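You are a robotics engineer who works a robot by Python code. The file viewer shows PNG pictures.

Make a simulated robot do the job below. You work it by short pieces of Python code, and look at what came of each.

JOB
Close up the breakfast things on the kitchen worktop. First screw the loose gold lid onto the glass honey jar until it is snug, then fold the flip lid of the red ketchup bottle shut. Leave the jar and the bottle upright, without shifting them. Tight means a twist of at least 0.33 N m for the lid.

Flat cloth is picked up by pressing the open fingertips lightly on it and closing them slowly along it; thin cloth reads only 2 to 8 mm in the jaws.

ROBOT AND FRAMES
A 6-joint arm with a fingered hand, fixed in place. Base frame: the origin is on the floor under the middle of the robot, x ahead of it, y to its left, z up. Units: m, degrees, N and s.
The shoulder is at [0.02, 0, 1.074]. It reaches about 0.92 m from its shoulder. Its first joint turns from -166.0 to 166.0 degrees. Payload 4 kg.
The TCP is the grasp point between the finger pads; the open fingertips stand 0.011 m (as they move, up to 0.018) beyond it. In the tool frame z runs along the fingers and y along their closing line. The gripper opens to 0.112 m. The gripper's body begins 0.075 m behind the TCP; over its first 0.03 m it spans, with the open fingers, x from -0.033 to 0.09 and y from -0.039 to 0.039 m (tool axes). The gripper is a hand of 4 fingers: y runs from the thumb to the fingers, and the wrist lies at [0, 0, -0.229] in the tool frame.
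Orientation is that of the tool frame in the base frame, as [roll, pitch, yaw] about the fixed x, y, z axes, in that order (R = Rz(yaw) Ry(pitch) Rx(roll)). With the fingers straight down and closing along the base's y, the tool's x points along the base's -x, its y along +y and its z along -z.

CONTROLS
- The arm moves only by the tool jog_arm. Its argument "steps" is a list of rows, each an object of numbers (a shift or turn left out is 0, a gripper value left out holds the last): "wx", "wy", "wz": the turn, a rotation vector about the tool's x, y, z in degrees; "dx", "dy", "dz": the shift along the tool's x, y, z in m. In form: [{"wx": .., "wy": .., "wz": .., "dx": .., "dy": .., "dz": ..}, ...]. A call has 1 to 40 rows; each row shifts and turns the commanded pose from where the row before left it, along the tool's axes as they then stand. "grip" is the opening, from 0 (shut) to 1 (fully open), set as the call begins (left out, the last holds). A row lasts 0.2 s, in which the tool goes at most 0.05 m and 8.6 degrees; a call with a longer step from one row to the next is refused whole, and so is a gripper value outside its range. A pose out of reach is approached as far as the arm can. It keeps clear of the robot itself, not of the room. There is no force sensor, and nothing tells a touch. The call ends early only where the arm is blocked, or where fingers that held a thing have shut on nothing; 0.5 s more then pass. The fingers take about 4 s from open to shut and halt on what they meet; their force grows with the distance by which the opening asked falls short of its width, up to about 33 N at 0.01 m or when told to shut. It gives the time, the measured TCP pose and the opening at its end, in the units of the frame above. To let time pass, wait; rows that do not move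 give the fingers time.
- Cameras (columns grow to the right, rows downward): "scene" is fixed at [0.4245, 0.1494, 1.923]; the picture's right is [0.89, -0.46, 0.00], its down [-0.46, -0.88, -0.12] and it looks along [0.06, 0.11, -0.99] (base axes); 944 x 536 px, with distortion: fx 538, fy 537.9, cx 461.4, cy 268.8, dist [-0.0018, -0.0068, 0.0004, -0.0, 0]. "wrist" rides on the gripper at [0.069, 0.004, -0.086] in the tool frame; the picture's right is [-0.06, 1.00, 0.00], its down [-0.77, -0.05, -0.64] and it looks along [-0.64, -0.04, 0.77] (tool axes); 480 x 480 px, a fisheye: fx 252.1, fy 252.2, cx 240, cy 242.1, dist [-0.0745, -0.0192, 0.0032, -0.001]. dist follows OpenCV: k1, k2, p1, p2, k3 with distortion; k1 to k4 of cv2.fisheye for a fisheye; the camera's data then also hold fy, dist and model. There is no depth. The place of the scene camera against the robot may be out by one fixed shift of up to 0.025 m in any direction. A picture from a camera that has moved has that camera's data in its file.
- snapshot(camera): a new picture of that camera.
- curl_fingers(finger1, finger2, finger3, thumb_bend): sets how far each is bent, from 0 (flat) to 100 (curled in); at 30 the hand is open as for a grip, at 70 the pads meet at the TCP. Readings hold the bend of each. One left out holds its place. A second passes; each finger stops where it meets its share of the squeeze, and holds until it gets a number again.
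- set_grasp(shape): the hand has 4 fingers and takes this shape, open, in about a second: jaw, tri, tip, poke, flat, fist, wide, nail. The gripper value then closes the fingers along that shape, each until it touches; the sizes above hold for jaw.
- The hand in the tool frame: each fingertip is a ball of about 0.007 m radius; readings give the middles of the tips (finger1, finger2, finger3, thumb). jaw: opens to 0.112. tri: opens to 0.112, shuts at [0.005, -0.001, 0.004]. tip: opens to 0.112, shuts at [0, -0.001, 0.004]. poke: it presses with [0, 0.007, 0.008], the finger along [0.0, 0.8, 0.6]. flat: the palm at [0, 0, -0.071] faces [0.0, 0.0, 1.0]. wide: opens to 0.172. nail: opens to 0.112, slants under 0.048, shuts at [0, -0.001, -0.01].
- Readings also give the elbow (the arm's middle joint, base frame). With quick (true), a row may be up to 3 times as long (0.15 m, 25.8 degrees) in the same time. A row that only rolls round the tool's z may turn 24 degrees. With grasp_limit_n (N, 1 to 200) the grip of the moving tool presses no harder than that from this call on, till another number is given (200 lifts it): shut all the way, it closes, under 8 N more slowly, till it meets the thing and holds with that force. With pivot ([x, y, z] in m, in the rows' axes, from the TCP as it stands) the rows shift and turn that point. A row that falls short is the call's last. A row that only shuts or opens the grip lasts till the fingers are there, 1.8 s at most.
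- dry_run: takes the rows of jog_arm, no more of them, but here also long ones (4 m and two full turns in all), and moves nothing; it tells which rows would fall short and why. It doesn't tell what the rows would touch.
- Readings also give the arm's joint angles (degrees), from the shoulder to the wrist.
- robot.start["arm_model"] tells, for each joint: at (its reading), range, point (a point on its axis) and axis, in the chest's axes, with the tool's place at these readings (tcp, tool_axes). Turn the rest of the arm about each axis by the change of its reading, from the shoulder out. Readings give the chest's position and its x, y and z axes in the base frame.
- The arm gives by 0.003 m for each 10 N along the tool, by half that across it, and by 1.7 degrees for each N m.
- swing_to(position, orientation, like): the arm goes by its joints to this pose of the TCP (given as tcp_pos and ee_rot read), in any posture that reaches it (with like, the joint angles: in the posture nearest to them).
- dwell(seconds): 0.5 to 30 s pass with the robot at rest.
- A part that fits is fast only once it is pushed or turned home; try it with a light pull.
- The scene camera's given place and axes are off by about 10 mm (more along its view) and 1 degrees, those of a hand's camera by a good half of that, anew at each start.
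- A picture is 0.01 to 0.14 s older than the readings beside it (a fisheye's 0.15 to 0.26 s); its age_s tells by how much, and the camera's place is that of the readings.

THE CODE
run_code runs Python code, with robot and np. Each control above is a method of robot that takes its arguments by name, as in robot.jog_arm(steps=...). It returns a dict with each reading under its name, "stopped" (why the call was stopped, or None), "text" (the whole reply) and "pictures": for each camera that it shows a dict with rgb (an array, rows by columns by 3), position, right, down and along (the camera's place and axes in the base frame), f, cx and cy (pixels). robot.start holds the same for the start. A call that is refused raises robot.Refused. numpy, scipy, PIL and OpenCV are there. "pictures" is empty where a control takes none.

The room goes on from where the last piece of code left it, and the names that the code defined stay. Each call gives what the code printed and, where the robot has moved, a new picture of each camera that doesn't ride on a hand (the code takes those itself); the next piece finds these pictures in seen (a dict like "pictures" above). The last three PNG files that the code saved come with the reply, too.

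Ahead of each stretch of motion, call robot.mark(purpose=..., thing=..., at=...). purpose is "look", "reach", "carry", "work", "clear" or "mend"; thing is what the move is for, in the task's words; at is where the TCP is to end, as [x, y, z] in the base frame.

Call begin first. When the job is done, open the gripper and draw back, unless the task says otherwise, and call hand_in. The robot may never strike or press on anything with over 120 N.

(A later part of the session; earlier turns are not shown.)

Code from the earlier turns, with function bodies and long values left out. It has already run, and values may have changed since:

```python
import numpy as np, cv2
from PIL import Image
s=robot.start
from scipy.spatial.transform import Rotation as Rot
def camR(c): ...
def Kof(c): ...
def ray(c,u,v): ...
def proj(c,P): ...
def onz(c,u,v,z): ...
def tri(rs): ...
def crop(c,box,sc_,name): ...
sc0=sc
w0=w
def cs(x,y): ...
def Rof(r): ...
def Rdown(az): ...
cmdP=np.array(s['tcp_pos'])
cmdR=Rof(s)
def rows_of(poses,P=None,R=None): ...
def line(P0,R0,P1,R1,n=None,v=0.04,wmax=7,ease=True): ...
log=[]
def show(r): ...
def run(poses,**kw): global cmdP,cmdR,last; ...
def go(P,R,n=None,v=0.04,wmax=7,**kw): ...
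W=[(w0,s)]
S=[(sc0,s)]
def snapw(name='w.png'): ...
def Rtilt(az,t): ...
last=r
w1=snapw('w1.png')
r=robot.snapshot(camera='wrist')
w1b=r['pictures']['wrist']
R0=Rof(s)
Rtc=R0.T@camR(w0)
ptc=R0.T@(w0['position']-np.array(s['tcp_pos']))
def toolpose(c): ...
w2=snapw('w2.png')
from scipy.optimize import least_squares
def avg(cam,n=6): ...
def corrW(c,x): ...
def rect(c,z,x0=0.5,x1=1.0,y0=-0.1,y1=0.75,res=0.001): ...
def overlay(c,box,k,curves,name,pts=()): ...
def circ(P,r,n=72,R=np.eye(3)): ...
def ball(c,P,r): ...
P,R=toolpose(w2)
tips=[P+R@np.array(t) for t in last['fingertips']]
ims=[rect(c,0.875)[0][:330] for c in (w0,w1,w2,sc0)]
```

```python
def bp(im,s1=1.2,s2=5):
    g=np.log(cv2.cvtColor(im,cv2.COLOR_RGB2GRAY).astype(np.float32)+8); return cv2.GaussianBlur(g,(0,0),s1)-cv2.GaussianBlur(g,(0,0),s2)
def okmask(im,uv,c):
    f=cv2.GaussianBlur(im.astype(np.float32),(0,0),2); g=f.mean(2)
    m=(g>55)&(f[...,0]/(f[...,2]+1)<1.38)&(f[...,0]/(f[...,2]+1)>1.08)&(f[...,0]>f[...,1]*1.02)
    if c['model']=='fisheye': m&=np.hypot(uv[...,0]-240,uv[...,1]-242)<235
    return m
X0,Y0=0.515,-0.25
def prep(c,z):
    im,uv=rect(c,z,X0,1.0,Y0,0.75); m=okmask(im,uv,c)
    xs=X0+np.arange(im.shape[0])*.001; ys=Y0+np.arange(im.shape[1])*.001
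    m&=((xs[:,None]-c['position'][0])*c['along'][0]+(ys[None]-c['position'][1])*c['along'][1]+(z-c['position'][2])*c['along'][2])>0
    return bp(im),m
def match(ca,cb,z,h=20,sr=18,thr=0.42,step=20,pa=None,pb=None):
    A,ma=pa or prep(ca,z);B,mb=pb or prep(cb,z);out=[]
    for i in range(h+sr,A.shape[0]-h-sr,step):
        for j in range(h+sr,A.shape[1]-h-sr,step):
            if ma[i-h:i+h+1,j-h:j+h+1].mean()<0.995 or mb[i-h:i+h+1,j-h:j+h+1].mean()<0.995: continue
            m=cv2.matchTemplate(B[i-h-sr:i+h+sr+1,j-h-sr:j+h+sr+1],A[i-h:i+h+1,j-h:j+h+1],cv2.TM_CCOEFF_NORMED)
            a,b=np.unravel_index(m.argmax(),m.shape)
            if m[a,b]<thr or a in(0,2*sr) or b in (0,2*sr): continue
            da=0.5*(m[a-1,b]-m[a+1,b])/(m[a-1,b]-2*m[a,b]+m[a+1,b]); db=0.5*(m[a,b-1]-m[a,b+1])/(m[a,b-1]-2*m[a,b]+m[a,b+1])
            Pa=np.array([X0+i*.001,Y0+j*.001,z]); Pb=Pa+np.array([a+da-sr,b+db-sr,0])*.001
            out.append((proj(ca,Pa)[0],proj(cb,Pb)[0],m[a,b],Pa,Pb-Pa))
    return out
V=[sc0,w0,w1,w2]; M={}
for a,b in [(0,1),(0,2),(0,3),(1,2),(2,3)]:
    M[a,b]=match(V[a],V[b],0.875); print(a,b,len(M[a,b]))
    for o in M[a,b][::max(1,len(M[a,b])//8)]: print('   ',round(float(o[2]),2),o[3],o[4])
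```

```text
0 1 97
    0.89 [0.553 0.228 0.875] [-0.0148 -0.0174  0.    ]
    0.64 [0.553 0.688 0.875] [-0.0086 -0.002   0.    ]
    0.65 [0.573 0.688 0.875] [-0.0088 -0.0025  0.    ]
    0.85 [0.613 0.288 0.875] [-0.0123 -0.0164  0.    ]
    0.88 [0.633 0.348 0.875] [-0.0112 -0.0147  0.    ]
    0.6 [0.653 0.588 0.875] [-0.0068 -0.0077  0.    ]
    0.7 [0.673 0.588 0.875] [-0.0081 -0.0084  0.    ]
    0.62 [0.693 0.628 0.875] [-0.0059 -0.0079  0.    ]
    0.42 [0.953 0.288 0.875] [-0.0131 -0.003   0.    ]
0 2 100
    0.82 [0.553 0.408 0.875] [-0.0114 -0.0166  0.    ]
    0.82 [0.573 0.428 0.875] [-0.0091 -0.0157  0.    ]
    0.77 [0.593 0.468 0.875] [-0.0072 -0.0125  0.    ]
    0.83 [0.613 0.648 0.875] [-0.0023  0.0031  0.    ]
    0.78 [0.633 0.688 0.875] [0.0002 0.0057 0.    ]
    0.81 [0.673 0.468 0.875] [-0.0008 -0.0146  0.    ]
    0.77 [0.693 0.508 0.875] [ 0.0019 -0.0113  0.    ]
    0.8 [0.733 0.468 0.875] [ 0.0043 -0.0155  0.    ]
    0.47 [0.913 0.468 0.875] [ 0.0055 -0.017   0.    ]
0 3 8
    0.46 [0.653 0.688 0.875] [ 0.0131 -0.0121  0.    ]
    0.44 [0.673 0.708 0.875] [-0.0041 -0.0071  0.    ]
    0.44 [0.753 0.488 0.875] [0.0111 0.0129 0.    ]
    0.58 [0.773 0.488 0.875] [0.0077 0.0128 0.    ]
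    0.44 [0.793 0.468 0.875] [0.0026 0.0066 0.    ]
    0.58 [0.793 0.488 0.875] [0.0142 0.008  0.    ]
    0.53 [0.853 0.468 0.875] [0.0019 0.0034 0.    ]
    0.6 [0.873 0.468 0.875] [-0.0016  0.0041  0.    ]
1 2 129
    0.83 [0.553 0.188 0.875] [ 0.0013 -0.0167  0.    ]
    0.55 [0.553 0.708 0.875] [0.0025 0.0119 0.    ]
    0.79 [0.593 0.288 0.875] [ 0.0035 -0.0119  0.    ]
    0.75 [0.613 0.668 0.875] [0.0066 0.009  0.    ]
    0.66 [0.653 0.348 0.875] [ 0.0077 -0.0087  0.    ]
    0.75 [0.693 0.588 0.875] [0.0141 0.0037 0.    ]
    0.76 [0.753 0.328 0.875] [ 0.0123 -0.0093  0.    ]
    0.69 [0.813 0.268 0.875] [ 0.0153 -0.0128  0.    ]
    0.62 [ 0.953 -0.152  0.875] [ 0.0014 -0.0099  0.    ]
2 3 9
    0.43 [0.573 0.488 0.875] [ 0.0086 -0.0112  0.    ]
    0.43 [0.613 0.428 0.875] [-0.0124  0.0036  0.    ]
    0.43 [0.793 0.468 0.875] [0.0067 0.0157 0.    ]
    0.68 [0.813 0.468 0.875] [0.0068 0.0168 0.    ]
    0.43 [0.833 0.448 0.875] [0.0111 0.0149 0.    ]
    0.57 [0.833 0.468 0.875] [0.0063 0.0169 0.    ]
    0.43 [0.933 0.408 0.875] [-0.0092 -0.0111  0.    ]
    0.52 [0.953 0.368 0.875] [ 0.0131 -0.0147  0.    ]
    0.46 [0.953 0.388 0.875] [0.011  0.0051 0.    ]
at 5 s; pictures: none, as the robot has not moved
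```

```python
def rays(c,uv):
    p=np.asarray(uv,float).reshape(-1,1,2)
    n=(cv2.fisheye.undistortPoints(p,Kof(c),np.array(c['dist'])) if c['model']=='fisheye' else cv2.undistortPoints(p,Kof(c),np.array(c['dist'])))[:,0]
    d=np.c_[n,np.ones(len(n))]@camR(c).T; return d/np.linalg.norm(d,axis=1)[:,None]
def onzs(c,uv,z):
    d=rays(c,uv); return c['position']+d*((z-c['position'][2])/d[:,2])[:,None]
def cc(c,x=None):
    x=X if x is None else x
    return corrW(c,x[:6] if c['model']=='fisheye' else x[6:12])
P,R=toolpose(w2)
TIPS=[(w2,tips[0],(90+1277/4-.5,190+103/4-.5)),(w2,tips[1],(90+976/4-.5,190+183/4-.5)),(w2,tips[3],(90+166/4-.5,190+216/4-.5))]
def views(x):
    out=[]
    for i,c in enumerate(V):
        d=cc(c,x)
        if i>0: d=corrW(d,x[13+6*(i-1):19+6*(i-1)])
        out.append(d)
    return out
def resid(x,wt=1/2.0):
    C=views(x); rs=[]
    for (a,b),m in M.items():
        if not m: continue
        ua=np.array([o[0] for o in m]);ub=np.array([o[1] for o in m])
        Pm=(onzs(C[a],ua,x[12])+onzs(C[b],ub,x[12]))/2
        ra=proj(C[a],Pm)-ua; rb=proj(C[b],Pm)-ub
        na=np.linalg.norm(ra,axis=1)[:,None]+1e-9;nb=np.linalg.norm(rb,axis=1)[:,None]+1e-9
        rs.append((2*ra*nb/np.hypot(na,nb)).ravel()/0.3)
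    for c,P,uv in TIPS: rs.append((proj(cc(c,x),P)[0]-uv)*wt)
    rs+= [x[:3]/0.005,x[3:6]/0.01,x[6:9]/0.02,x[9:12]/0.02]
    e=x[13:].reshape(-1,6); rs.append((e/np.array([.0004]*3+[.001]*3)).ravel())
    return np.concatenate(rs)
X=np.zeros(13+18);X[12]=0.88
M={k:[o for o in m if o[2]>0.65] for k,m in M.items()}; M[0,3]=[];M[2,3]=[]
for it in range(3):
    sol=least_squares(resid,X,loss='soft_l1',x_scale=0.001); X=sol.x
    print(X[:6],X[6:12],X[12],np.median(np.abs(sol.fun)))
    if it==2: break
    C=views(X); pp=[prep(c,X[12]) for c in C]
    for a,b in [(0,1),(0,2),(0,3),(1,2),(2,3),(1,3)]:
        M[a,b]=match(C[a],C[b],X[12],sr=8,thr=0.6,pa=pp[a],pb=pp[b]); print(a,b,len(M[a,b]),end='; ')
print('sd',np.sqrt(np.diag(np.linalg.inv(sol.jac.T@sol.jac)))[:13]); print(X[13:].reshape(-1,6))
print([proj(cc(c),P)[0]-uv for c,P,uv in TIPS])
s2=least_squares(lambda x:resid(x,0),X,loss='soft_l1',x_scale=0.001); print('no tips',s2.x[:13],[proj(cc(c,s2.x),P)[0]-uv for c,P,uv in TIPS])
overlay(cc(w2),(90,190,440,290),4,[ball(cc(w2),t,0.007) for t in tips],'a.png')
crop(w2,(175,120,295,225),8,'b.png')
```

```text
[ 0.0032 -0.0029 -0.0012 -0.0016  0.0099 -0.0047] [ 0.0005  0.0144 -0.0034 -0.0092 -0.02    0.0069] 0.9063017345529785 0.18529402164134767
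0 1 224; 0 2 253; 0 3 65; 1 2 158; 2 3 59; 1 3 25; [ 0.0038 -0.0028 -0.0021 -0.0006  0.0064 -0.0039] [-0.0004  0.009  -0.0022 -0.0153 -0.0197  0.0096] 0.9085689962715652 0.1338180243696427
0 1 226; 0 2 252; 0 3 109; 1 2 166; 2 3 110; 1 3 39; [ 0.0038 -0.0029 -0.0021 -0.0011  0.0069 -0.005 ] [-0.0031  0.0093 -0.0024 -0.015  -0.0167  0.0082] 0.9086893824939191 0.1417944585909064
sd [0.0008 0.0007 0.0013 0.0011 0.0018 0.0013 0.0025 0.0026 0.0016 0.0027
 0.0024 0.002  0.0015]
[[ 0.0004  0.0001 -0.0001 -0.0024  0.0006  0.0004]
 [-0.0009  0.0004 -0.      0.0008 -0.0001 -0.0005]
 [ 0.0002 -0.0008 -0.0001  0.0003 -0.0003  0.0001]]
[array([-3.8307, -1.2623]), array([-0.4625, -0.1841]), array([1.0223, 2.4762])]
no tips [ 0.0045 -0.0025 -0.0033 -0.0009  0.0069 -0.0052 -0.0037  0.008  -0.0026
 -0.0163 -0.0172  0.0079  0.9101] [array([-6.3648, -1.7524]), array([-2.7642, -0.7491]), array([0.6776, 1.7894])]
at 5 s; pictures: a.png, b.png
```

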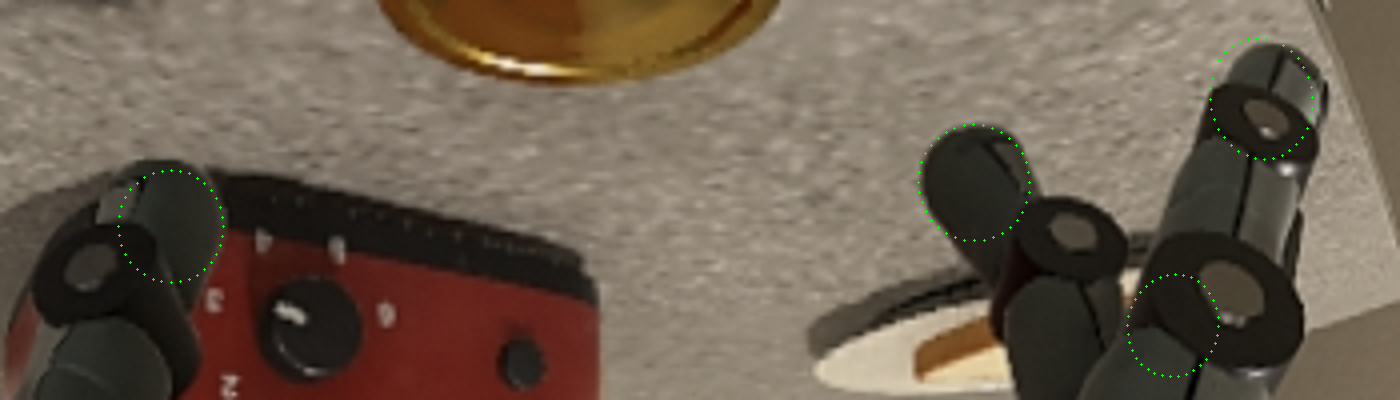

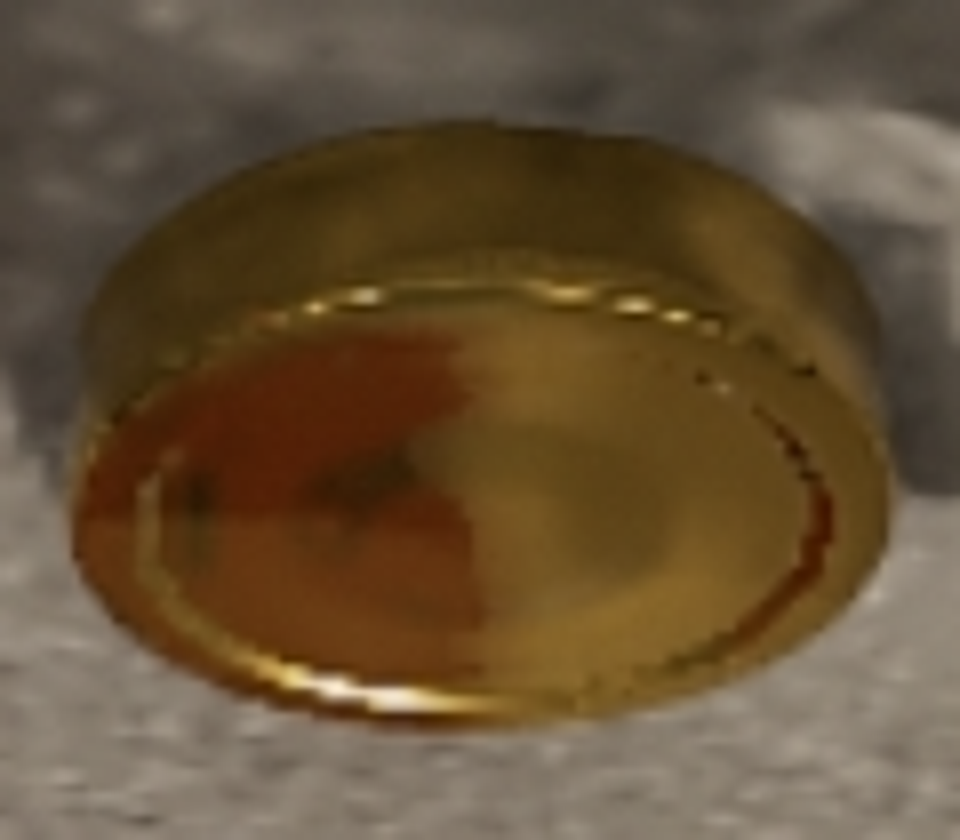

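```python
C=views(X); ZT=X[12]
def px(box,k,pts): return np.array(pts,float)/k+np.array(box[:2])-.5
bot=px((175,120),8,[(105,282),(200,184),(330,134),(480,120),(640,143),(770,205),(855,288)])
top=px((175,120),8,[(72,530),(105,612),(200,680),(330,722),(480,733),(640,718),(770,668),(860,590),(892,500)])
def fitc(P):
    A=np.c_[2*P[:,:2],np.ones(len(P))]; k=np.linalg.lstsq(A,(P[:,:2]**2).sum(1),rcond=None)[0]; r=np.sqrt(k[2]+k[0]**2+k[1]**2); return k[:2],round(float(r),4),round(float(np.std(np.linalg.norm(P[:,:2]-k[:2],axis=1))),5)
print('bot',fitc(onzs(C[3],bot,ZT)))
for h in [.010,.012,.014,.016]:
    print(h,fitc(onzs(C[3],top,ZT+h)),onz(C[0],400+340/8-.5,70+350/8-.5,ZT+h),onz(C[2],310+448/15-.5,150+505/15-.5,ZT+h))
print('jar',tri([ray(C[1],180+727/7-.5,180+495/7-.5),ray(C[2],40+367/9-.5,125+730/9-.5),ray(C[0],*cs(362,263))]))
print('nozzle',tri([ray(C[0],*cs(511,621)),ray(C[1],180+275/7-.5,180+733/7-.5)]))
jm=px((40,125),9,[(198,680),(215,755),(280,826),(360,868),(430,877),(500,850),(538,780),(215,625),(280,590)])
for z in [1.0,1.01,1.02]: print(z,fitc(onzs(C[2],jm,z)),onz(C[0],*cs(362,263),z))
```

```text
bot (array([0.561 , 0.5302]), 0.0289, 0.00029)
0.01 (array([0.5656, 0.5347]), 0.0298, 0.00023) [0.5611 0.5305 0.9187] [0.5616 0.5317 0.9187]
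0.012 (array([0.5631, 0.5327]), 0.0291, 0.00022) [0.5608 0.5297 0.9207] [0.5603 0.53   0.9207]
0.014 (array([0.5607, 0.5307]), 0.0283, 0.00022) [0.5605 0.5289 0.9227] [0.5589 0.5284 0.9227]
0.016 (array([0.5582, 0.5287]), 0.0276, 0.00021) [0.5602 0.5281 0.9247] [0.5575 0.5268 0.9247]
jar (array([0.605 , 0.2034, 1.0023]), [0.0010311801117343345, 0.0007036391612520849, 0.0006560732093970832])
nozzle (array([0.5723, 0.0981, 1.1049]), [0.0006193951361816788, 0.0006193951361816607])
1.0 (array([0.61  , 0.2003]), 0.0283, 0.00053) [0.6048 0.2033 1.    ]
1.01 (array([0.597 , 0.2077]), 0.0267, 0.0005) [0.6028 0.2026 1.01  ]
1.02 (array([0.584, 0.215]), 0.025, 0.00047) [0.6008 0.202  1.02  ]
at 5 s; pictures: none, as the robot has not moved
```

```python
robot.mark(purpose='reach',thing='gold lid',at=[0.560,0.5295,0.921])
ps=line(cmdP,cmdR,[0.560,0.5295,0.9218],Rtilt(222,20),n=5)
print(robot.dry_run(steps=rows_of(ps))['text'])
run(ps)
w3=avg('wrist');W.append((w3,last)); print(toolpose(w3)[0])
Image.fromarray(w3['rgb']).resize((960,960),Image.LANCZOS).save('w.png')
P,R=toolpose(w3); tips=[P+R@np.array(t) for t in last['fingertips']]; print(np.array(tips))
overlay(cc(w3),(90,170,440,300),4,[ball(cc(w3),t,0.007) for t in tips]+[circ([.561,.5304,ZT],.0288),circ([.561,.5304,ZT+.0137],.0285)],'a.png');
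```

```text
every row is in reach
fingertips at the last pose, as now bent (base frame): [[0.49, 0.576, 0.921], [0.527, 0.567, 0.918], [0.517, 0.6, 0.934], [0.593, 0.493, 0.919]]
{'stopped': None, 't': 6.3, 'tcp_pos': [0.5594, 0.529, 0.9233], 'ee_rot': [179.8, 19.9, -138.3], 'width': 0.0845, 'bend': [6.0, 40.0, 5.0, 40.0], 'fingertips': [[0.0193, 0.0823, -0.0069], [-0.0002, 0.049, 0.0043], [-0.0196, 0.0826, -0.0063], [0.0001, -0.0497, 0.0024]], 'joint angles': [-44.9, 69.2, 0.0, 35.5, 1.6, 55.3, -88.4]}
  meas-cmd [-0.0006 -0.0005  0.0015] rot err [ 0.0733  0.1999 -0.2318]
[0.5578 0.5304 0.9208]
[[0.4878 0.5782 0.921 ]
 [0.5265 0.5681 0.9171]
 [0.515  0.6028 0.9338]
 [0.5915 0.4938 0.9184]]
at 6 s; pictures: scene, w.png, a.png
```

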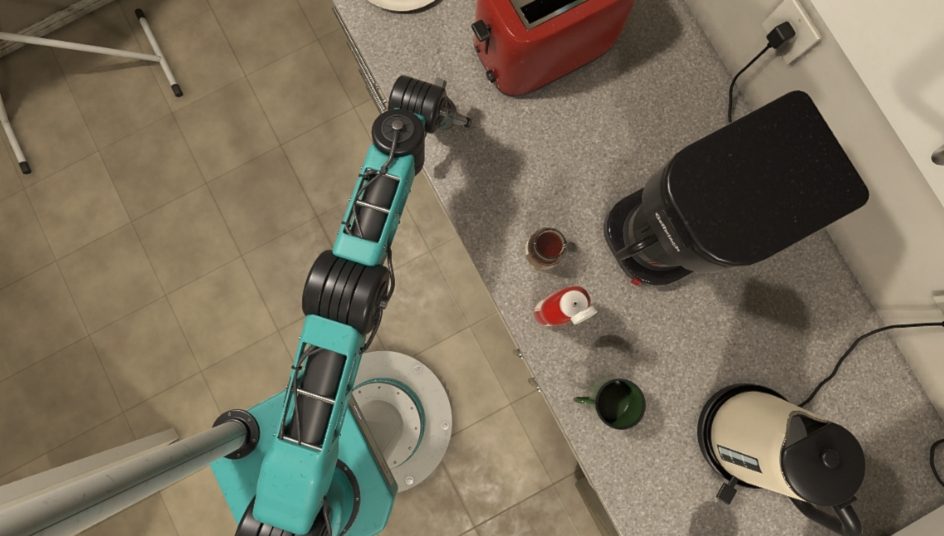

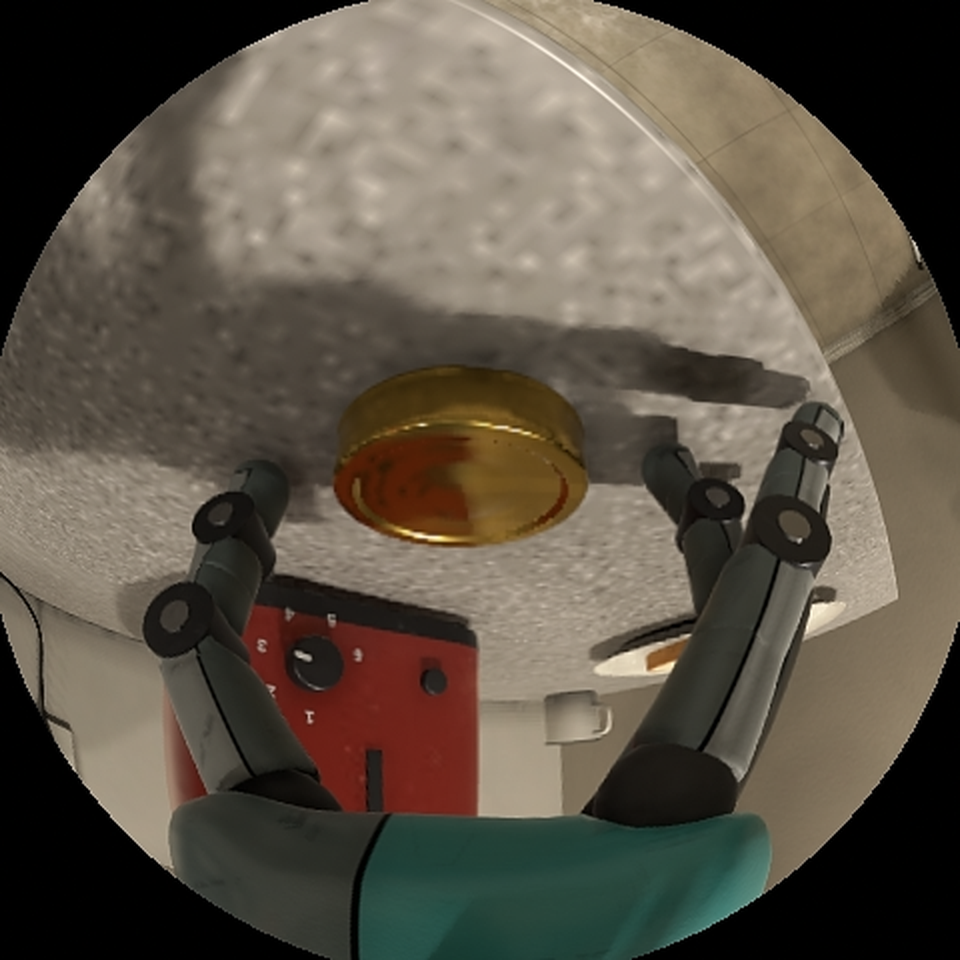

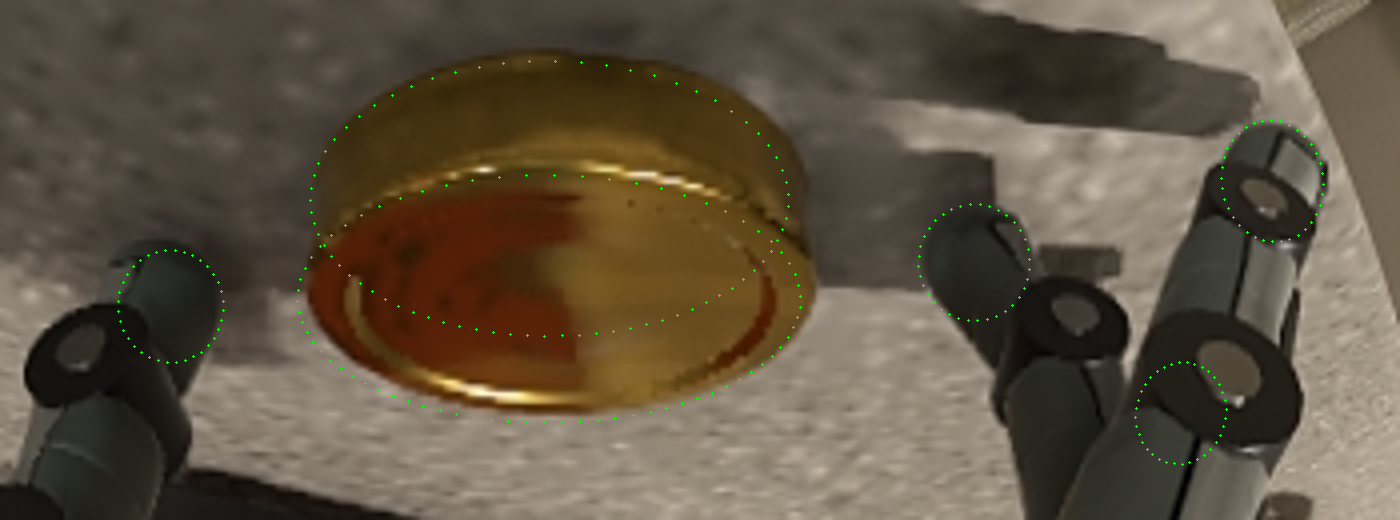

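```python
def fuse(c,r,Pc,Rc,wc=1.0):
    P,R=toolpose(c); Pm=(P+np.array(r['tcp_pos'])+wc*Pc)/(2+wc)
    Rm=Rot.from_matrix([R,Rof(r),Rc]).mean(weights=[1,1,wc]).as_matrix()
    d=dict(c); d['position']=Pm+Rm@ptc; d['right'],d['down'],d['along']=(Rm@Rtc).T; d['P']=Pm; d['R']=Rm; return d
V=[sc0,fuse(w0,s,np.array(s['tcp_pos']),Rof(s))]+[fuse(c,l[2],l[0],l[1]) for c,l in zip([w1,w2,w3],log)]
c=V[3]; tt=[np.array([0.0191,0.0818,-0.0063]),np.array([0,0.0495,0.0042]),np.array([0,-0.0502,0.0027])]
TIPS=[(c,c['P']+c['R']@t,T[2]) for t,T in zip(tt,TIPS)]
def resid(x,wt=1/2.0):
    C=views(x); rs=[]
    for (a,b),m in M.items():
        if not m: continue
        ua=np.array([o[0] for o in m]);ub=np.array([o[1] for o in m])
        Pm=(onzs(C[a],ua,x[12])+onzs(C[b],ub,x[12]))/2
        ra=proj(C[a],Pm)-ua; rb=proj(C[b],Pm)-ub
        na=np.linalg.norm(ra,axis=1)[:,None]+1e-9;nb=np.linalg.norm(rb,axis=1)[:,None]+1e-9
        rs.append((2*ra*nb/np.hypot(na,nb)).ravel()/0.3)
    for c,P,uv in TIPS: rs.append((proj(cc(c,x),P)[0]-uv)*wt)
    rs+= [x[:3]/0.005,x[3:6]/0.01,x[6:9]/0.02,x[9:12]/0.02]
    e=x[13:].reshape(-1,6); rs.append((e/np.array([.0007]*3+[.002]*3)).ravel())
    return np.concatenate(rs)
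X=np.r_[X[:13],np.zeros(24)]
def ba(pairs,sr=8):
    global X,C,sol
    for it in range(2):
        C=views(X); pp={i:prep(C[i],X[12]) for i in set(sum(pairs,()))}
        for a,b in pairs:
            M[a,b]=match(C[a],C[b],X[12],sr=sr,thr=0.6,pa=pp[a],pb=pp[b]); print(a,b,len(M[a,b]),end='; ')
        sol=least_squares(resid,X,loss='soft_l1',x_scale=0.001); X=sol.x
    C=views(X)
    print('\n',X[:6],X[6:12],X[12],np.median(np.abs(sol.fun))); print('sd',np.sqrt(np.diag(np.linalg.inv(sol.jac.T@sol.jac)))[:13]); print(X[13:].reshape(-1,6))
ba([(0,4),(2,4),(3,4)])
print([proj(cc(c),P)[0]-uv for c,P,uv in TIPS])
ZT=X[12]
print('bot',fitc(onzs(C[3],bot,ZT)),fitc(onzs(C[3],top,ZT+.0137)))
def truetool(cw):  # tool pose from an adjusted wrist view
    R=camR(cw)@Rot.from_rotvec(X[3:6]).as_matrix().T; p=cw['position']-R@X[:3]; Rt=R@Rtc.T; return p-Rt@ptc,Rt
P,R=truetool(C[4]); print(P,[P+R@t for t in tt],P+R@(tt[1]+tt[2])/2)
```

```text
0 4 61; 2 4 48; 3 4 53; 0 4 65; 2 4 59; 3 4 86; 
 [ 0.004  -0.003  -0.002  -0.0031  0.006  -0.0055] [-0.0035  0.0085 -0.0014 -0.0156 -0.0165  0.0085] 0.90957952401402 0.14195606158613516
sd [0.0007 0.0007 0.0012 0.0016 0.0024 0.0019 0.0026 0.0029 0.0021 0.0028
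 0.0025 0.0026 0.0011]
[[ 0.0007  0.0002 -0.0002 -0.0007  0.001   0.0011]
 [-0.0009  0.0003  0.0001  0.0022  0.0007  0.0001]
 [ 0.0001 -0.0002 -0.0003  0.0011 -0.0002  0.0005]
 [ 0.0001 -0.0004  0.0001 -0.0056 -0.0011 -0.002 ]]
[array([-2.4912, -0.9468]), array([ 0.4745, -0.4591]), array([0.1993, 2.1349])]
bot (array([0.5608, 0.5297]), 0.0288, 0.00029) (array([0.5607, 0.5305]), 0.0284, 0.00022)
[0.5592 0.5298 0.9221] [array([0.4897, 0.5773, 0.9214]), array([0.5273, 0.5676, 0.9182]), array([0.5934, 0.493 , 0.9196])] [0.5603 0.5303 0.9189]
at 6 s; pictures: none, as the robot has not moved
```

```python
r=run([(cmdP+[0,0,-0.001],cmdR)]*6,grip=0.44,grasp_limit_n=14)
w4=avg('wrist');W.append((w4,last)); print(toolpose(w4)[0]); print(r['text'])
overlay(cc(w4),(90,170,440,300),4,[],'a.png');
```

```text
{'stopped': None, 't': 8.7, 'tcp_pos': [0.5593, 0.5293, 0.9235], 'ee_rot': [179.8, 19.9, -138.3], 'width': 0.053, 'bend': [15.0, 54.0, 16.0, 49.0], 'fingertips': [[0.0197, 0.075, -0.0005], [-0.0003, 0.0291, 0.0031], [-0.0192, 0.0745, -0.0002], [0.0009, -0.038, 0.0037]], 'joint angles': [-44.9, 69.2, 0.0, 35.5, 1.5, 55.3, -88.3]}
  meas-cmd [-0.0007 -0.0002  0.0027] rot err [ 0.0733  0.1999 -0.2318]
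[0.5578 0.5306 0.9211]
t: 8.7
tcp_pos: [0.5593, 0.5293, 0.9235]
ee_rot: [179.8, 19.9, -138.3]
width: 0.053
shape: tip
bend: [15.0, 54.0, 16.0, 49.0]
fingertips: [[0.0197, 0.075, -0.0005], [-0.0003, 0.0291, 0.0031], [-0.0192, 0.0745, -0.0002], [0.0009, -0.038, 0.0037]]
joint angles: [-44.9, 69.2, 0.0, 35.5, 1.5, 55.3, -88.3]
elbow: [0.2898, 0.2688, 1.1772]
joints allow a turn about the tool's z of: [260.0, -80.0]
chest position: [0.0016, -0.0002, 1.0735]
chest axes: [[1.0, 0.0, 0.0001], [0.0, 1.0, 0.0001], [-0.0001, -0.0001, 1.0]]
at 9 s; pictures: scene, a.png
```

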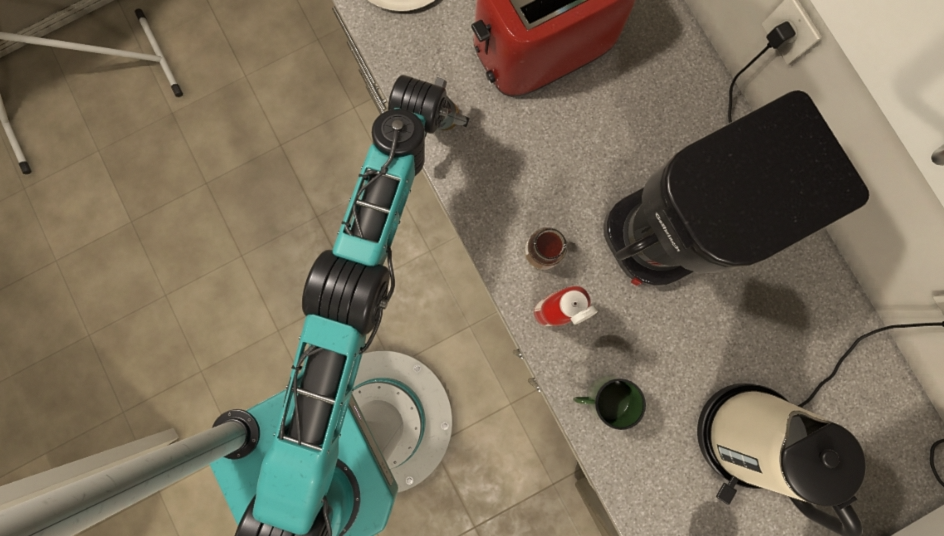

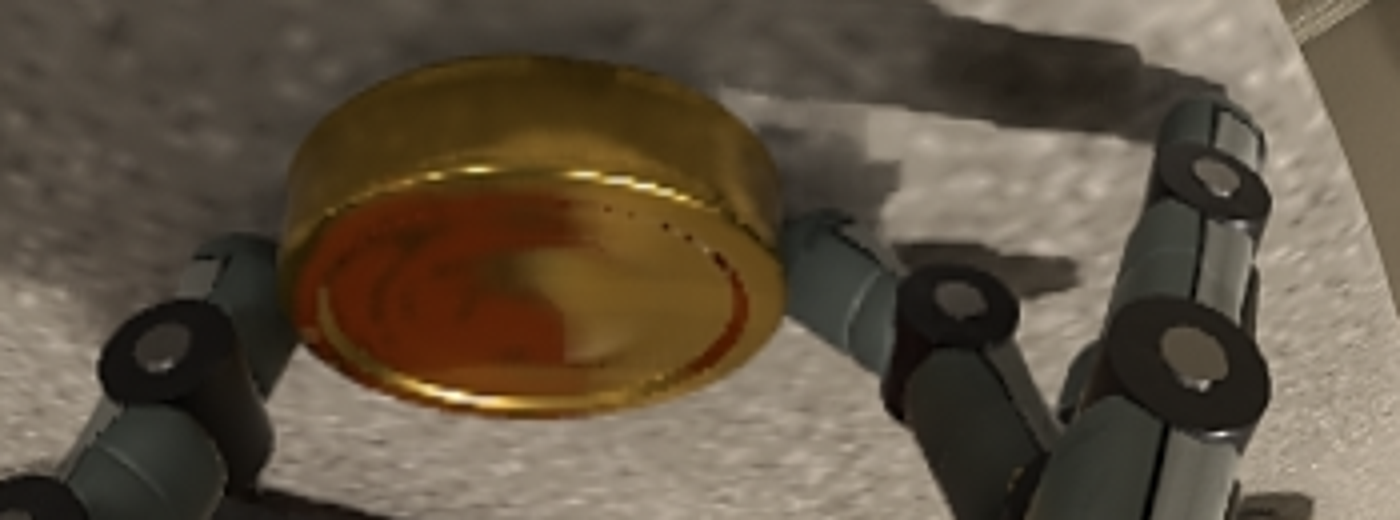

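```python
from scipy.interpolate import CubicSpline, PchipInterpolator
def path(pts,Rs,steps):
    # pts: control points of a Bezier curve from cmdP; steps: relative step lengths
    pts=np.array([cmdP]+list(pts),float); from math import comb
    t=np.linspace(0,1,400); n=len(pts)-1
    B=sum(comb(n,i)*(t**i*(1-t)**(n-i))[:,None]*pts[i] for i in range(n+1))
    L=np.r_[0,np.cumsum(np.linalg.norm(np.diff(B,axis=0),axis=1))]; u=np.clip(np.cumsum(steps)/np.sum(steps),0,1)
    return [(np.array([np.interp(a*L[-1],L,B[:,k]) for k in range(3)]),Rs(a)) for a in u]
robot.mark(purpose='carry',thing='gold lid',at=[0.604,0.207,1.008])
ps=path([[0.558,0.527,1.0],[0.56,0.45,1.055],[0.595,0.27,1.05]],lambda a:Rtilt(222-24*a,20),[.3,.6,.9,1,1,1,1,1,1,1,.8,.4])
print(robot.dry_run(steps=rows_of(ps))['text'])
run(ps)
w5=avg('wrist');W.append((w5,last)); print(toolpose(w5)[0])
Image.fromarray(w5['rgb']).resize((960,960),Image.LANCZOS).save('w.png')
```

```text
every row is in reach
fingertips at the last pose, as now bent (base frame): [[0.554, 0.335, 1.044], [0.586, 0.299, 1.046], [0.588, 0.345, 1.057], [0.607, 0.234, 1.047]]
{'stopped': None, 't': 11.5, 'tcp_pos': [0.5952, 0.2684, 1.049], 'ee_rot': [179.8, 19.9, -162.1], 'width': 0.0527, 'bend': [15.0, 53.0, 16.0, 50.0], 'fingertips': [[0.0197, 0.075, -0.0005], [-0.0003, 0.0291, 0.0031], [-0.0192, 0.0745, -0.0002], [0.0009, -0.038, 0.0037]], 'joint angles': [-26.5, 38.0, 0.0, 76.9, 3.9, 45.4, -84.7]}
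  meas-cmd [ 0.0002 -0.0016 -0.001 ] rot err [ 0.148   0.1531 -0.0318]
[0.5954 0.2702 1.0487]
at 11 s; pictures: scene, w.png
```

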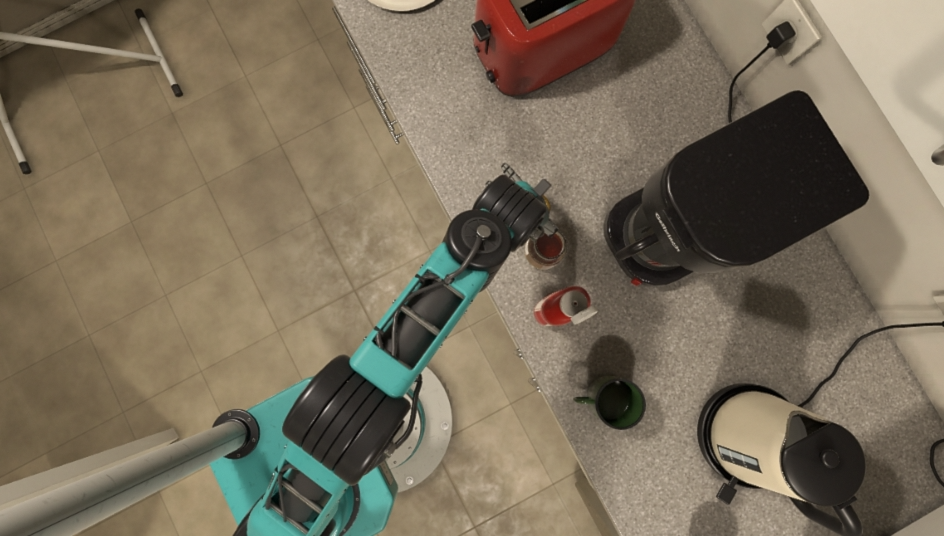

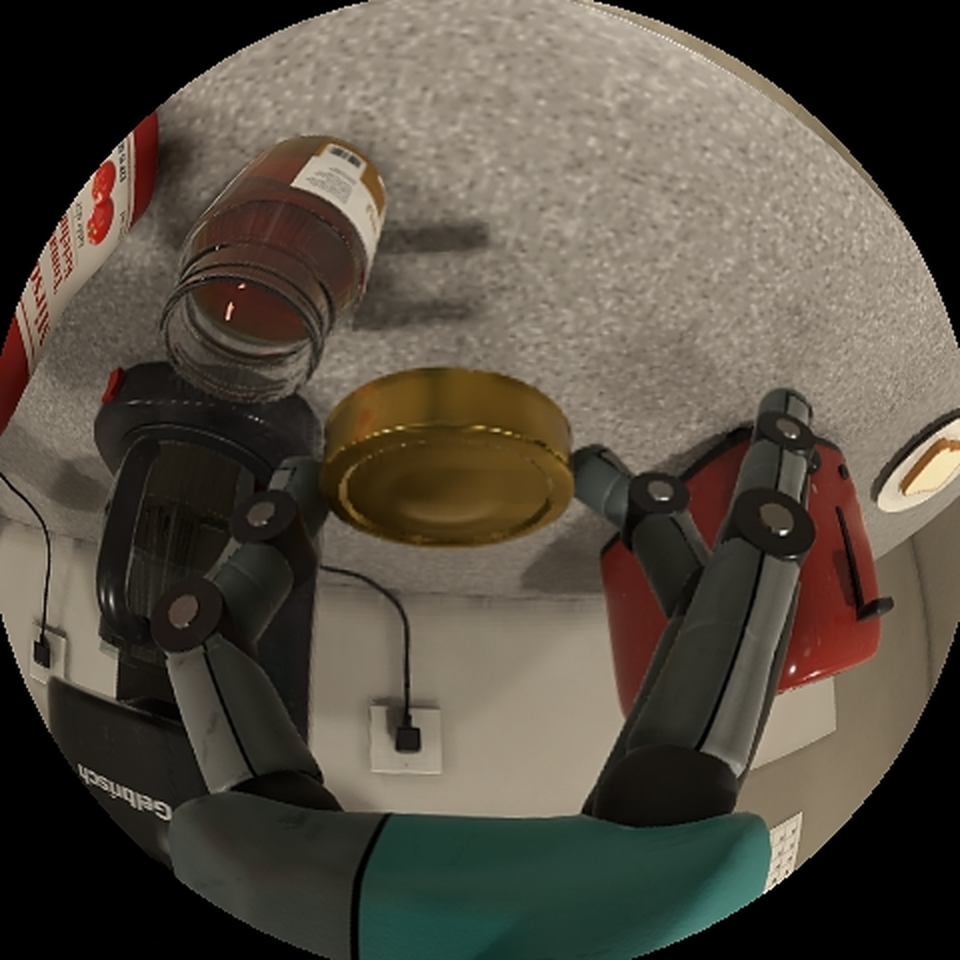

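```python
V.append(fuse(w5,last,cmdP,cmdR)); X=np.r_[X,np.zeros(6)]
ba([(0,5),(2,5),(1,5)]); ZT=X[12]
J=np.array([0.605,0.2034,1.004])
overlay(C[5],(70,60,200,210),7,[circ(J,.0265),circ([*J[:2],ZT],.033)],'a.png')
crop(w5,(70,110,180,210),10,'b.png')
crop(w5,(150,175,300,280),8,'c.png');
```

```text
0 5 161; 2 5 162; 1 5 106; 0 5 163; 2 5 164; 1 5 106; 
 [ 0.004  -0.003  -0.0018 -0.0029  0.0065 -0.0058] [-0.0043  0.0074 -0.0009 -0.0164 -0.0158  0.0084] 0.9096154457186911 0.12639219460295448
sd [0.0007 0.0007 0.0012 0.0013 0.0022 0.0017 0.0023 0.0027 0.002  0.0025
 0.0021 0.0024 0.0011]
[[ 0.0013  0.0001 -0.0002 -0.001   0.0002  0.0012]
 [-0.0006  0.0002  0.0002  0.0017  0.0001  0.0003]
 [ 0.0002 -0.0002 -0.0002  0.0009 -0.0006  0.0007]
 [ 0.0002 -0.0004  0.0001 -0.0059 -0.0015 -0.0019]
 [-0.0004  0.0003 -0.0001  0.0006  0.0048 -0.0004]]
at 11 s; pictures: a.png, b.png, c.png
```

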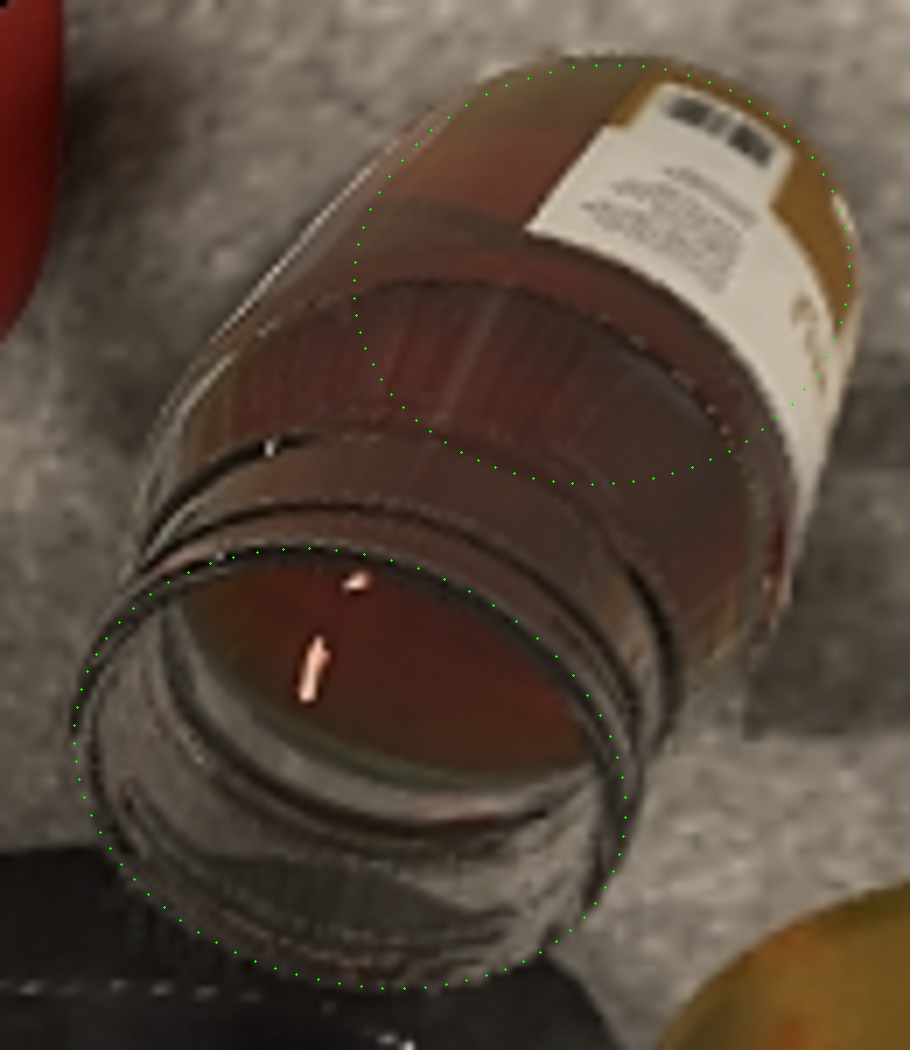

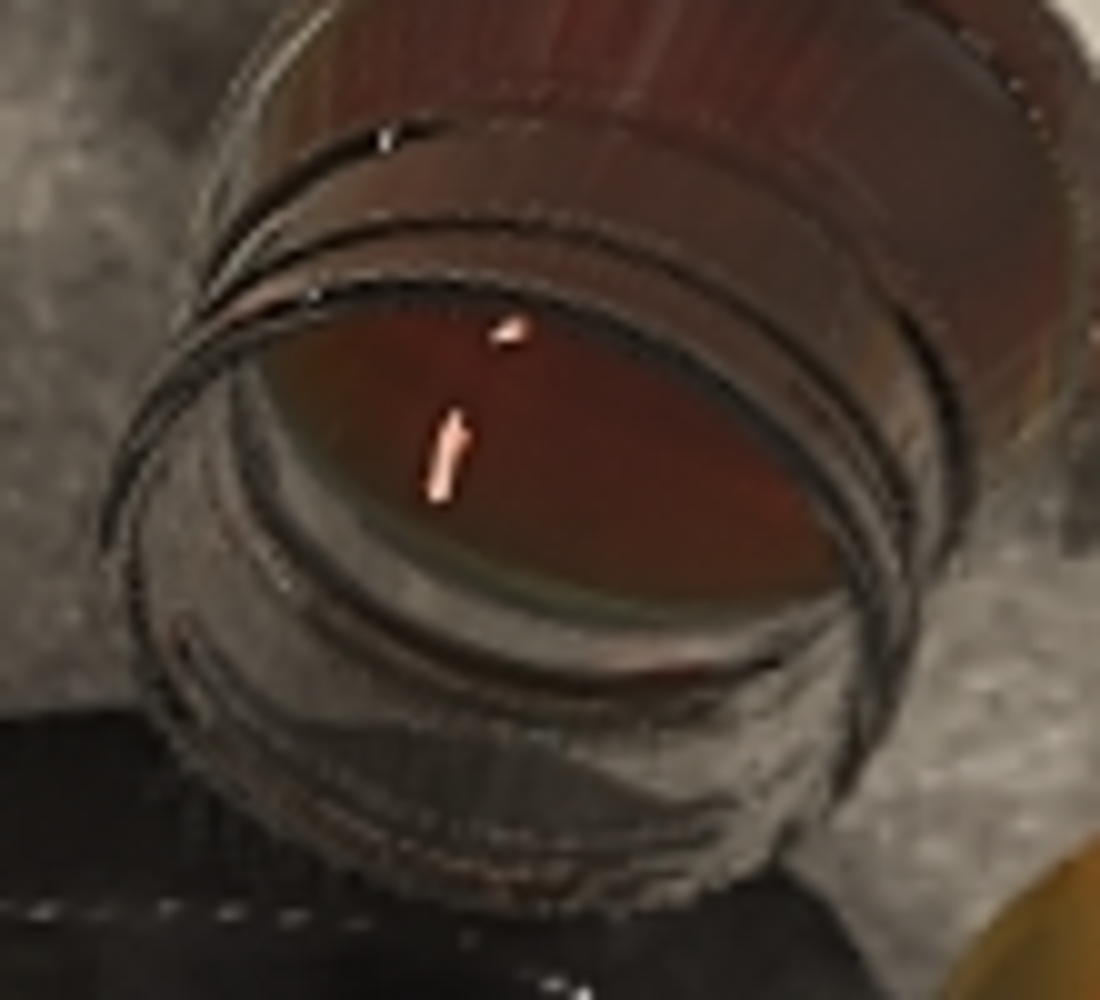

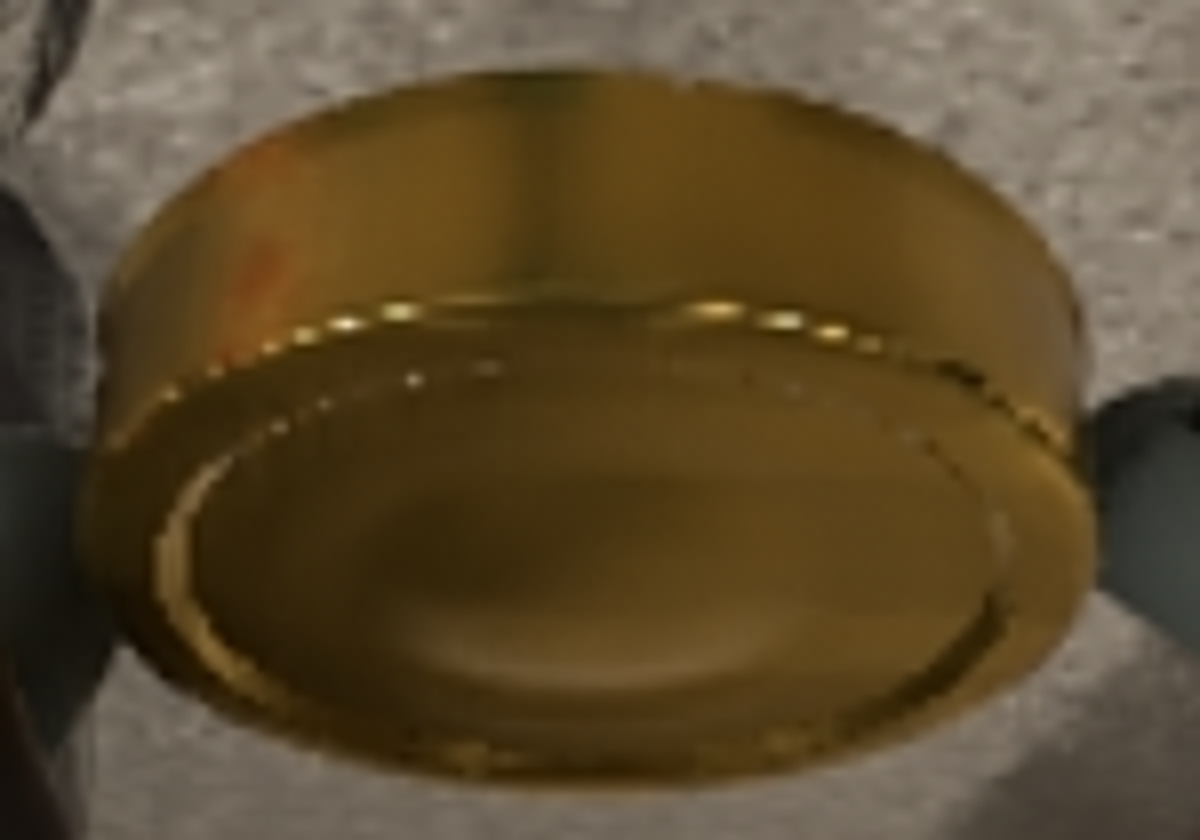

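```python
botL=px((150,175),8,[(115,280),(200,186),(320,110),(450,75),(570,67),(700,81),(850,115),(960,172),(1060,280)])
topL=px((150,175),8,[(78,530),(125,645),(220,716),(350,768),(480,792),(620,797),(780,779),(920,731),(1040,650),(1090,585),(1098,520)])
def dcirc(c,uv,P,r,R):
    d=rays(c,uv); n=R[:,2]; t=((P-c['position'])@n)/(d@n); Q=c['position']+d*t[:,None]-P
    Q=P+r*Q/np.linalg.norm(Q,axis=1)[:,None]; T=np.cross(n,Q-P); a=proj(c,Q); b=proj(c,Q+T*.01)-a; b/=np.linalg.norm(b,axis=1)[:,None]
    return (uv-a)[:,0]*b[:,1]-(uv-a)[:,1]*b[:,0]
def lidres(q,c,b,t):
    R=Rot.from_rotvec([q[3],q[4],0]).as_matrix()
    return np.r_[dcirc(c,b,q[:3],.0287,R),dcirc(c,t,q[:3]+R[:,2]*.0137,.0284,R)]
P,R=truetool(C[5]); print('tool',P)
f=least_squares(lidres,np.r_[P,0,0],args=(C[5],botL,topL),x_scale=.001); print(f.x[:3],np.degrees(f.x[3:]),f.fun)
Lt=R.T@(f.x[:3]-P); nt=R.T@Rot.from_rotvec([*f.x[3:],0]).as_matrix()[:,2]; print('lid bottom in tool',Lt,nt,'at tip height',Lt+nt*.009)
f2=least_squares(lidres,np.r_[.56,.53,.91,0,0],args=(C[3],bot,top),x_scale=.001); print('on table',f2.x[:3],np.degrees(f2.x[3:]),f2.fun)
rim=px((70,110),10,[(102,560),(118,460),(185,360),(310,292),(420,276),(130,680),(200,780),(330,865),(480,908),(620,915),(770,865),(850,790)])
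for z in [1.002,1.004,1.006]: print(z,fitc(onzs(C[5],rim,z)),fitc(onzs(C[2],jm,z)),onz(C[0],*cs(362,263),z))
def lidpose(az,zb,t=20,Jxy=None):
    Jxy=J[:2] if Jxy is None else Jxy
    R=Rtilt(az,t); return np.array([*Jxy,zb])-R@Lt,R
ps=line(cmdP,cmdR,*lidpose(198,1.01))+[lidpose(a,.997) for a in np.arange(198,50,-8.)]
print(len(ps),robot.dry_run(steps=rows_of(ps))['text'])
```

```text
tool [0.5952 0.2697 1.0495]
[0.5882 0.2646 1.0456] [ 18.9979 -90.4646] [-1.09   -0.8846 -0.6642  0.4745  1.2891  1.7185 -0.064  -1.3268 -1.4192
  2.8746 -1.4722 -1.2319 -0.2293  0.6207  0.8013 -0.1215 -1.0041 -1.3939
 -0.5206  3.1402]
lid bottom in tool [ 0.009  -0.0026  0.0008] [ 0.9481  0.1111 -0.2979] at tip height [ 0.0176 -0.0016 -0.0019]
on table [0.5606 0.5303 0.9095] [1.1648 0.2595] [-0.1182 -0.6747 -0.288   0.2425  0.3619  0.5851 -0.2442  0.6667 -0.1614
 -0.1494 -0.1602  0.1961 -0.1848  0.12    0.3175 -0.5663]
1.002 (array([0.6072, 0.2023]), 0.0275, 0.00023) (array([0.6078, 0.2018]), 0.028, 0.00053) [0.6042 0.2039 1.002 ]
1.004 (array([0.6051, 0.2031]), 0.027, 0.00023) (array([0.6052, 0.2032]), 0.0277, 0.00052) [0.6038 0.2038 1.004 ]
1.006 (array([0.603, 0.204]), 0.0264, 0.00022) (array([0.6027, 0.2047]), 0.0274, 0.00051) [0.6033 0.2036 1.006 ]
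22 would fall short: row 15, 16, 17, 18, 19, 20, 21, 22 (row 15: the arm can't take that pose from this posture; short by 0.001 m and 4.0 degrees; no clear posture reaches the last pose from here; it does with the tool turned by [3.0, -14.0, 4.0] degrees about the base axes)
fingertips at the last pose, as now bent (base frame): [[0.673, 0.165, 0.995], [0.625, 0.175, 0.996], [0.651, 0.136, 1.008], [0.57, 0.216, 0.997]]
at 11 s; pictures: scene
```

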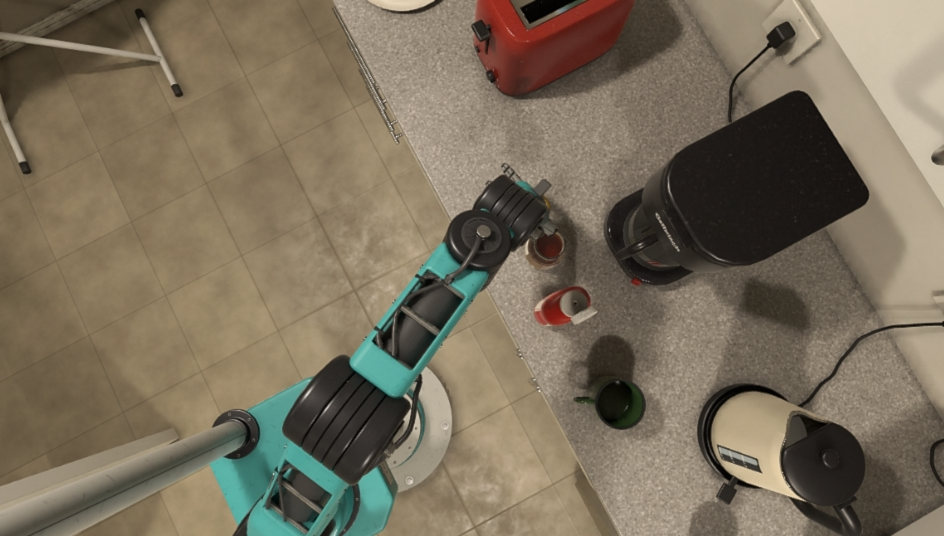

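```python
k=fitc(onzs(C[5],botL,P[2]-.0125)); print(k,fitc(onzs(C[5],topL,P[2]+.0012)))
f=least_squares(lidres,np.r_[k[0],P[2]-.0125,0,0],args=(C[5],botL,topL),method='lm'); print(f.x[:3],np.degrees(f.x[3:]),f.fun)
Rl=Rot.from_rotvec([*f.x[3:],0]).as_matrix()
Lt=R.T@(f.x[:3]-P); nt=R.T@Rl[:,2]; print('lid bottom in tool',Lt,nt,'at tip height',Lt+nt*.009, np.degrees(np.arcsin(nt[:2])))
overlay(C[5],(150,175,300,280),8,[circ(f.x[:3],.0287,R=Rl),circ(f.x[:3]+Rl[:,2]*.0137,.0284,R=Rl)],'c.png')
ps=line(cmdP,cmdR,*lidpose(198,1.01))+[lidpose(a,.997) for a in np.arange(198,50,-8.)]
print(len(ps),robot.dry_run(steps=rows_of(ps))['text'])
```

```text
(array([0.5986, 0.2669]), 0.0294, 0.0002) (array([0.5977, 0.2665]), 0.0286, 0.0003)
[0.5969 0.2665 1.0375] [-0.7297  0.5394] [-0.4551  0.5731 -0.438  -0.4085  0.      0.7661  0.289   0.253  -0.4192
 -0.2973  0.4664  0.3432 -0.1384 -0.2896 -0.3289 -0.3727  0.3158  0.8196
 -0.0708 -0.6859]
lid bottom in tool [ 0.0035 -0.0037  0.0114] [-0.3529  0.0134 -0.9355] at tip height [ 0.0003 -0.0035  0.003 ] [-20.6636   0.7676]
22 would fall short: row 15, 16, 17, 18, 19, 20, 21, 22 (row 15: the arm can't take that pose from this posture; short by 0.001 m and 7.0 degrees; no clear posture reaches the last pose from here; it does with the tool turned by [24.0, -18.0, 0.0] degrees about the base axes)
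fingertips at the last pose, as now bent (base frame): [[0.679, 0.172, 1.002], [0.631, 0.183, 1.004], [0.658, 0.144, 1.015], [0.577, 0.223, 1.005]]
at 11 s; pictures: scene, c.png
```

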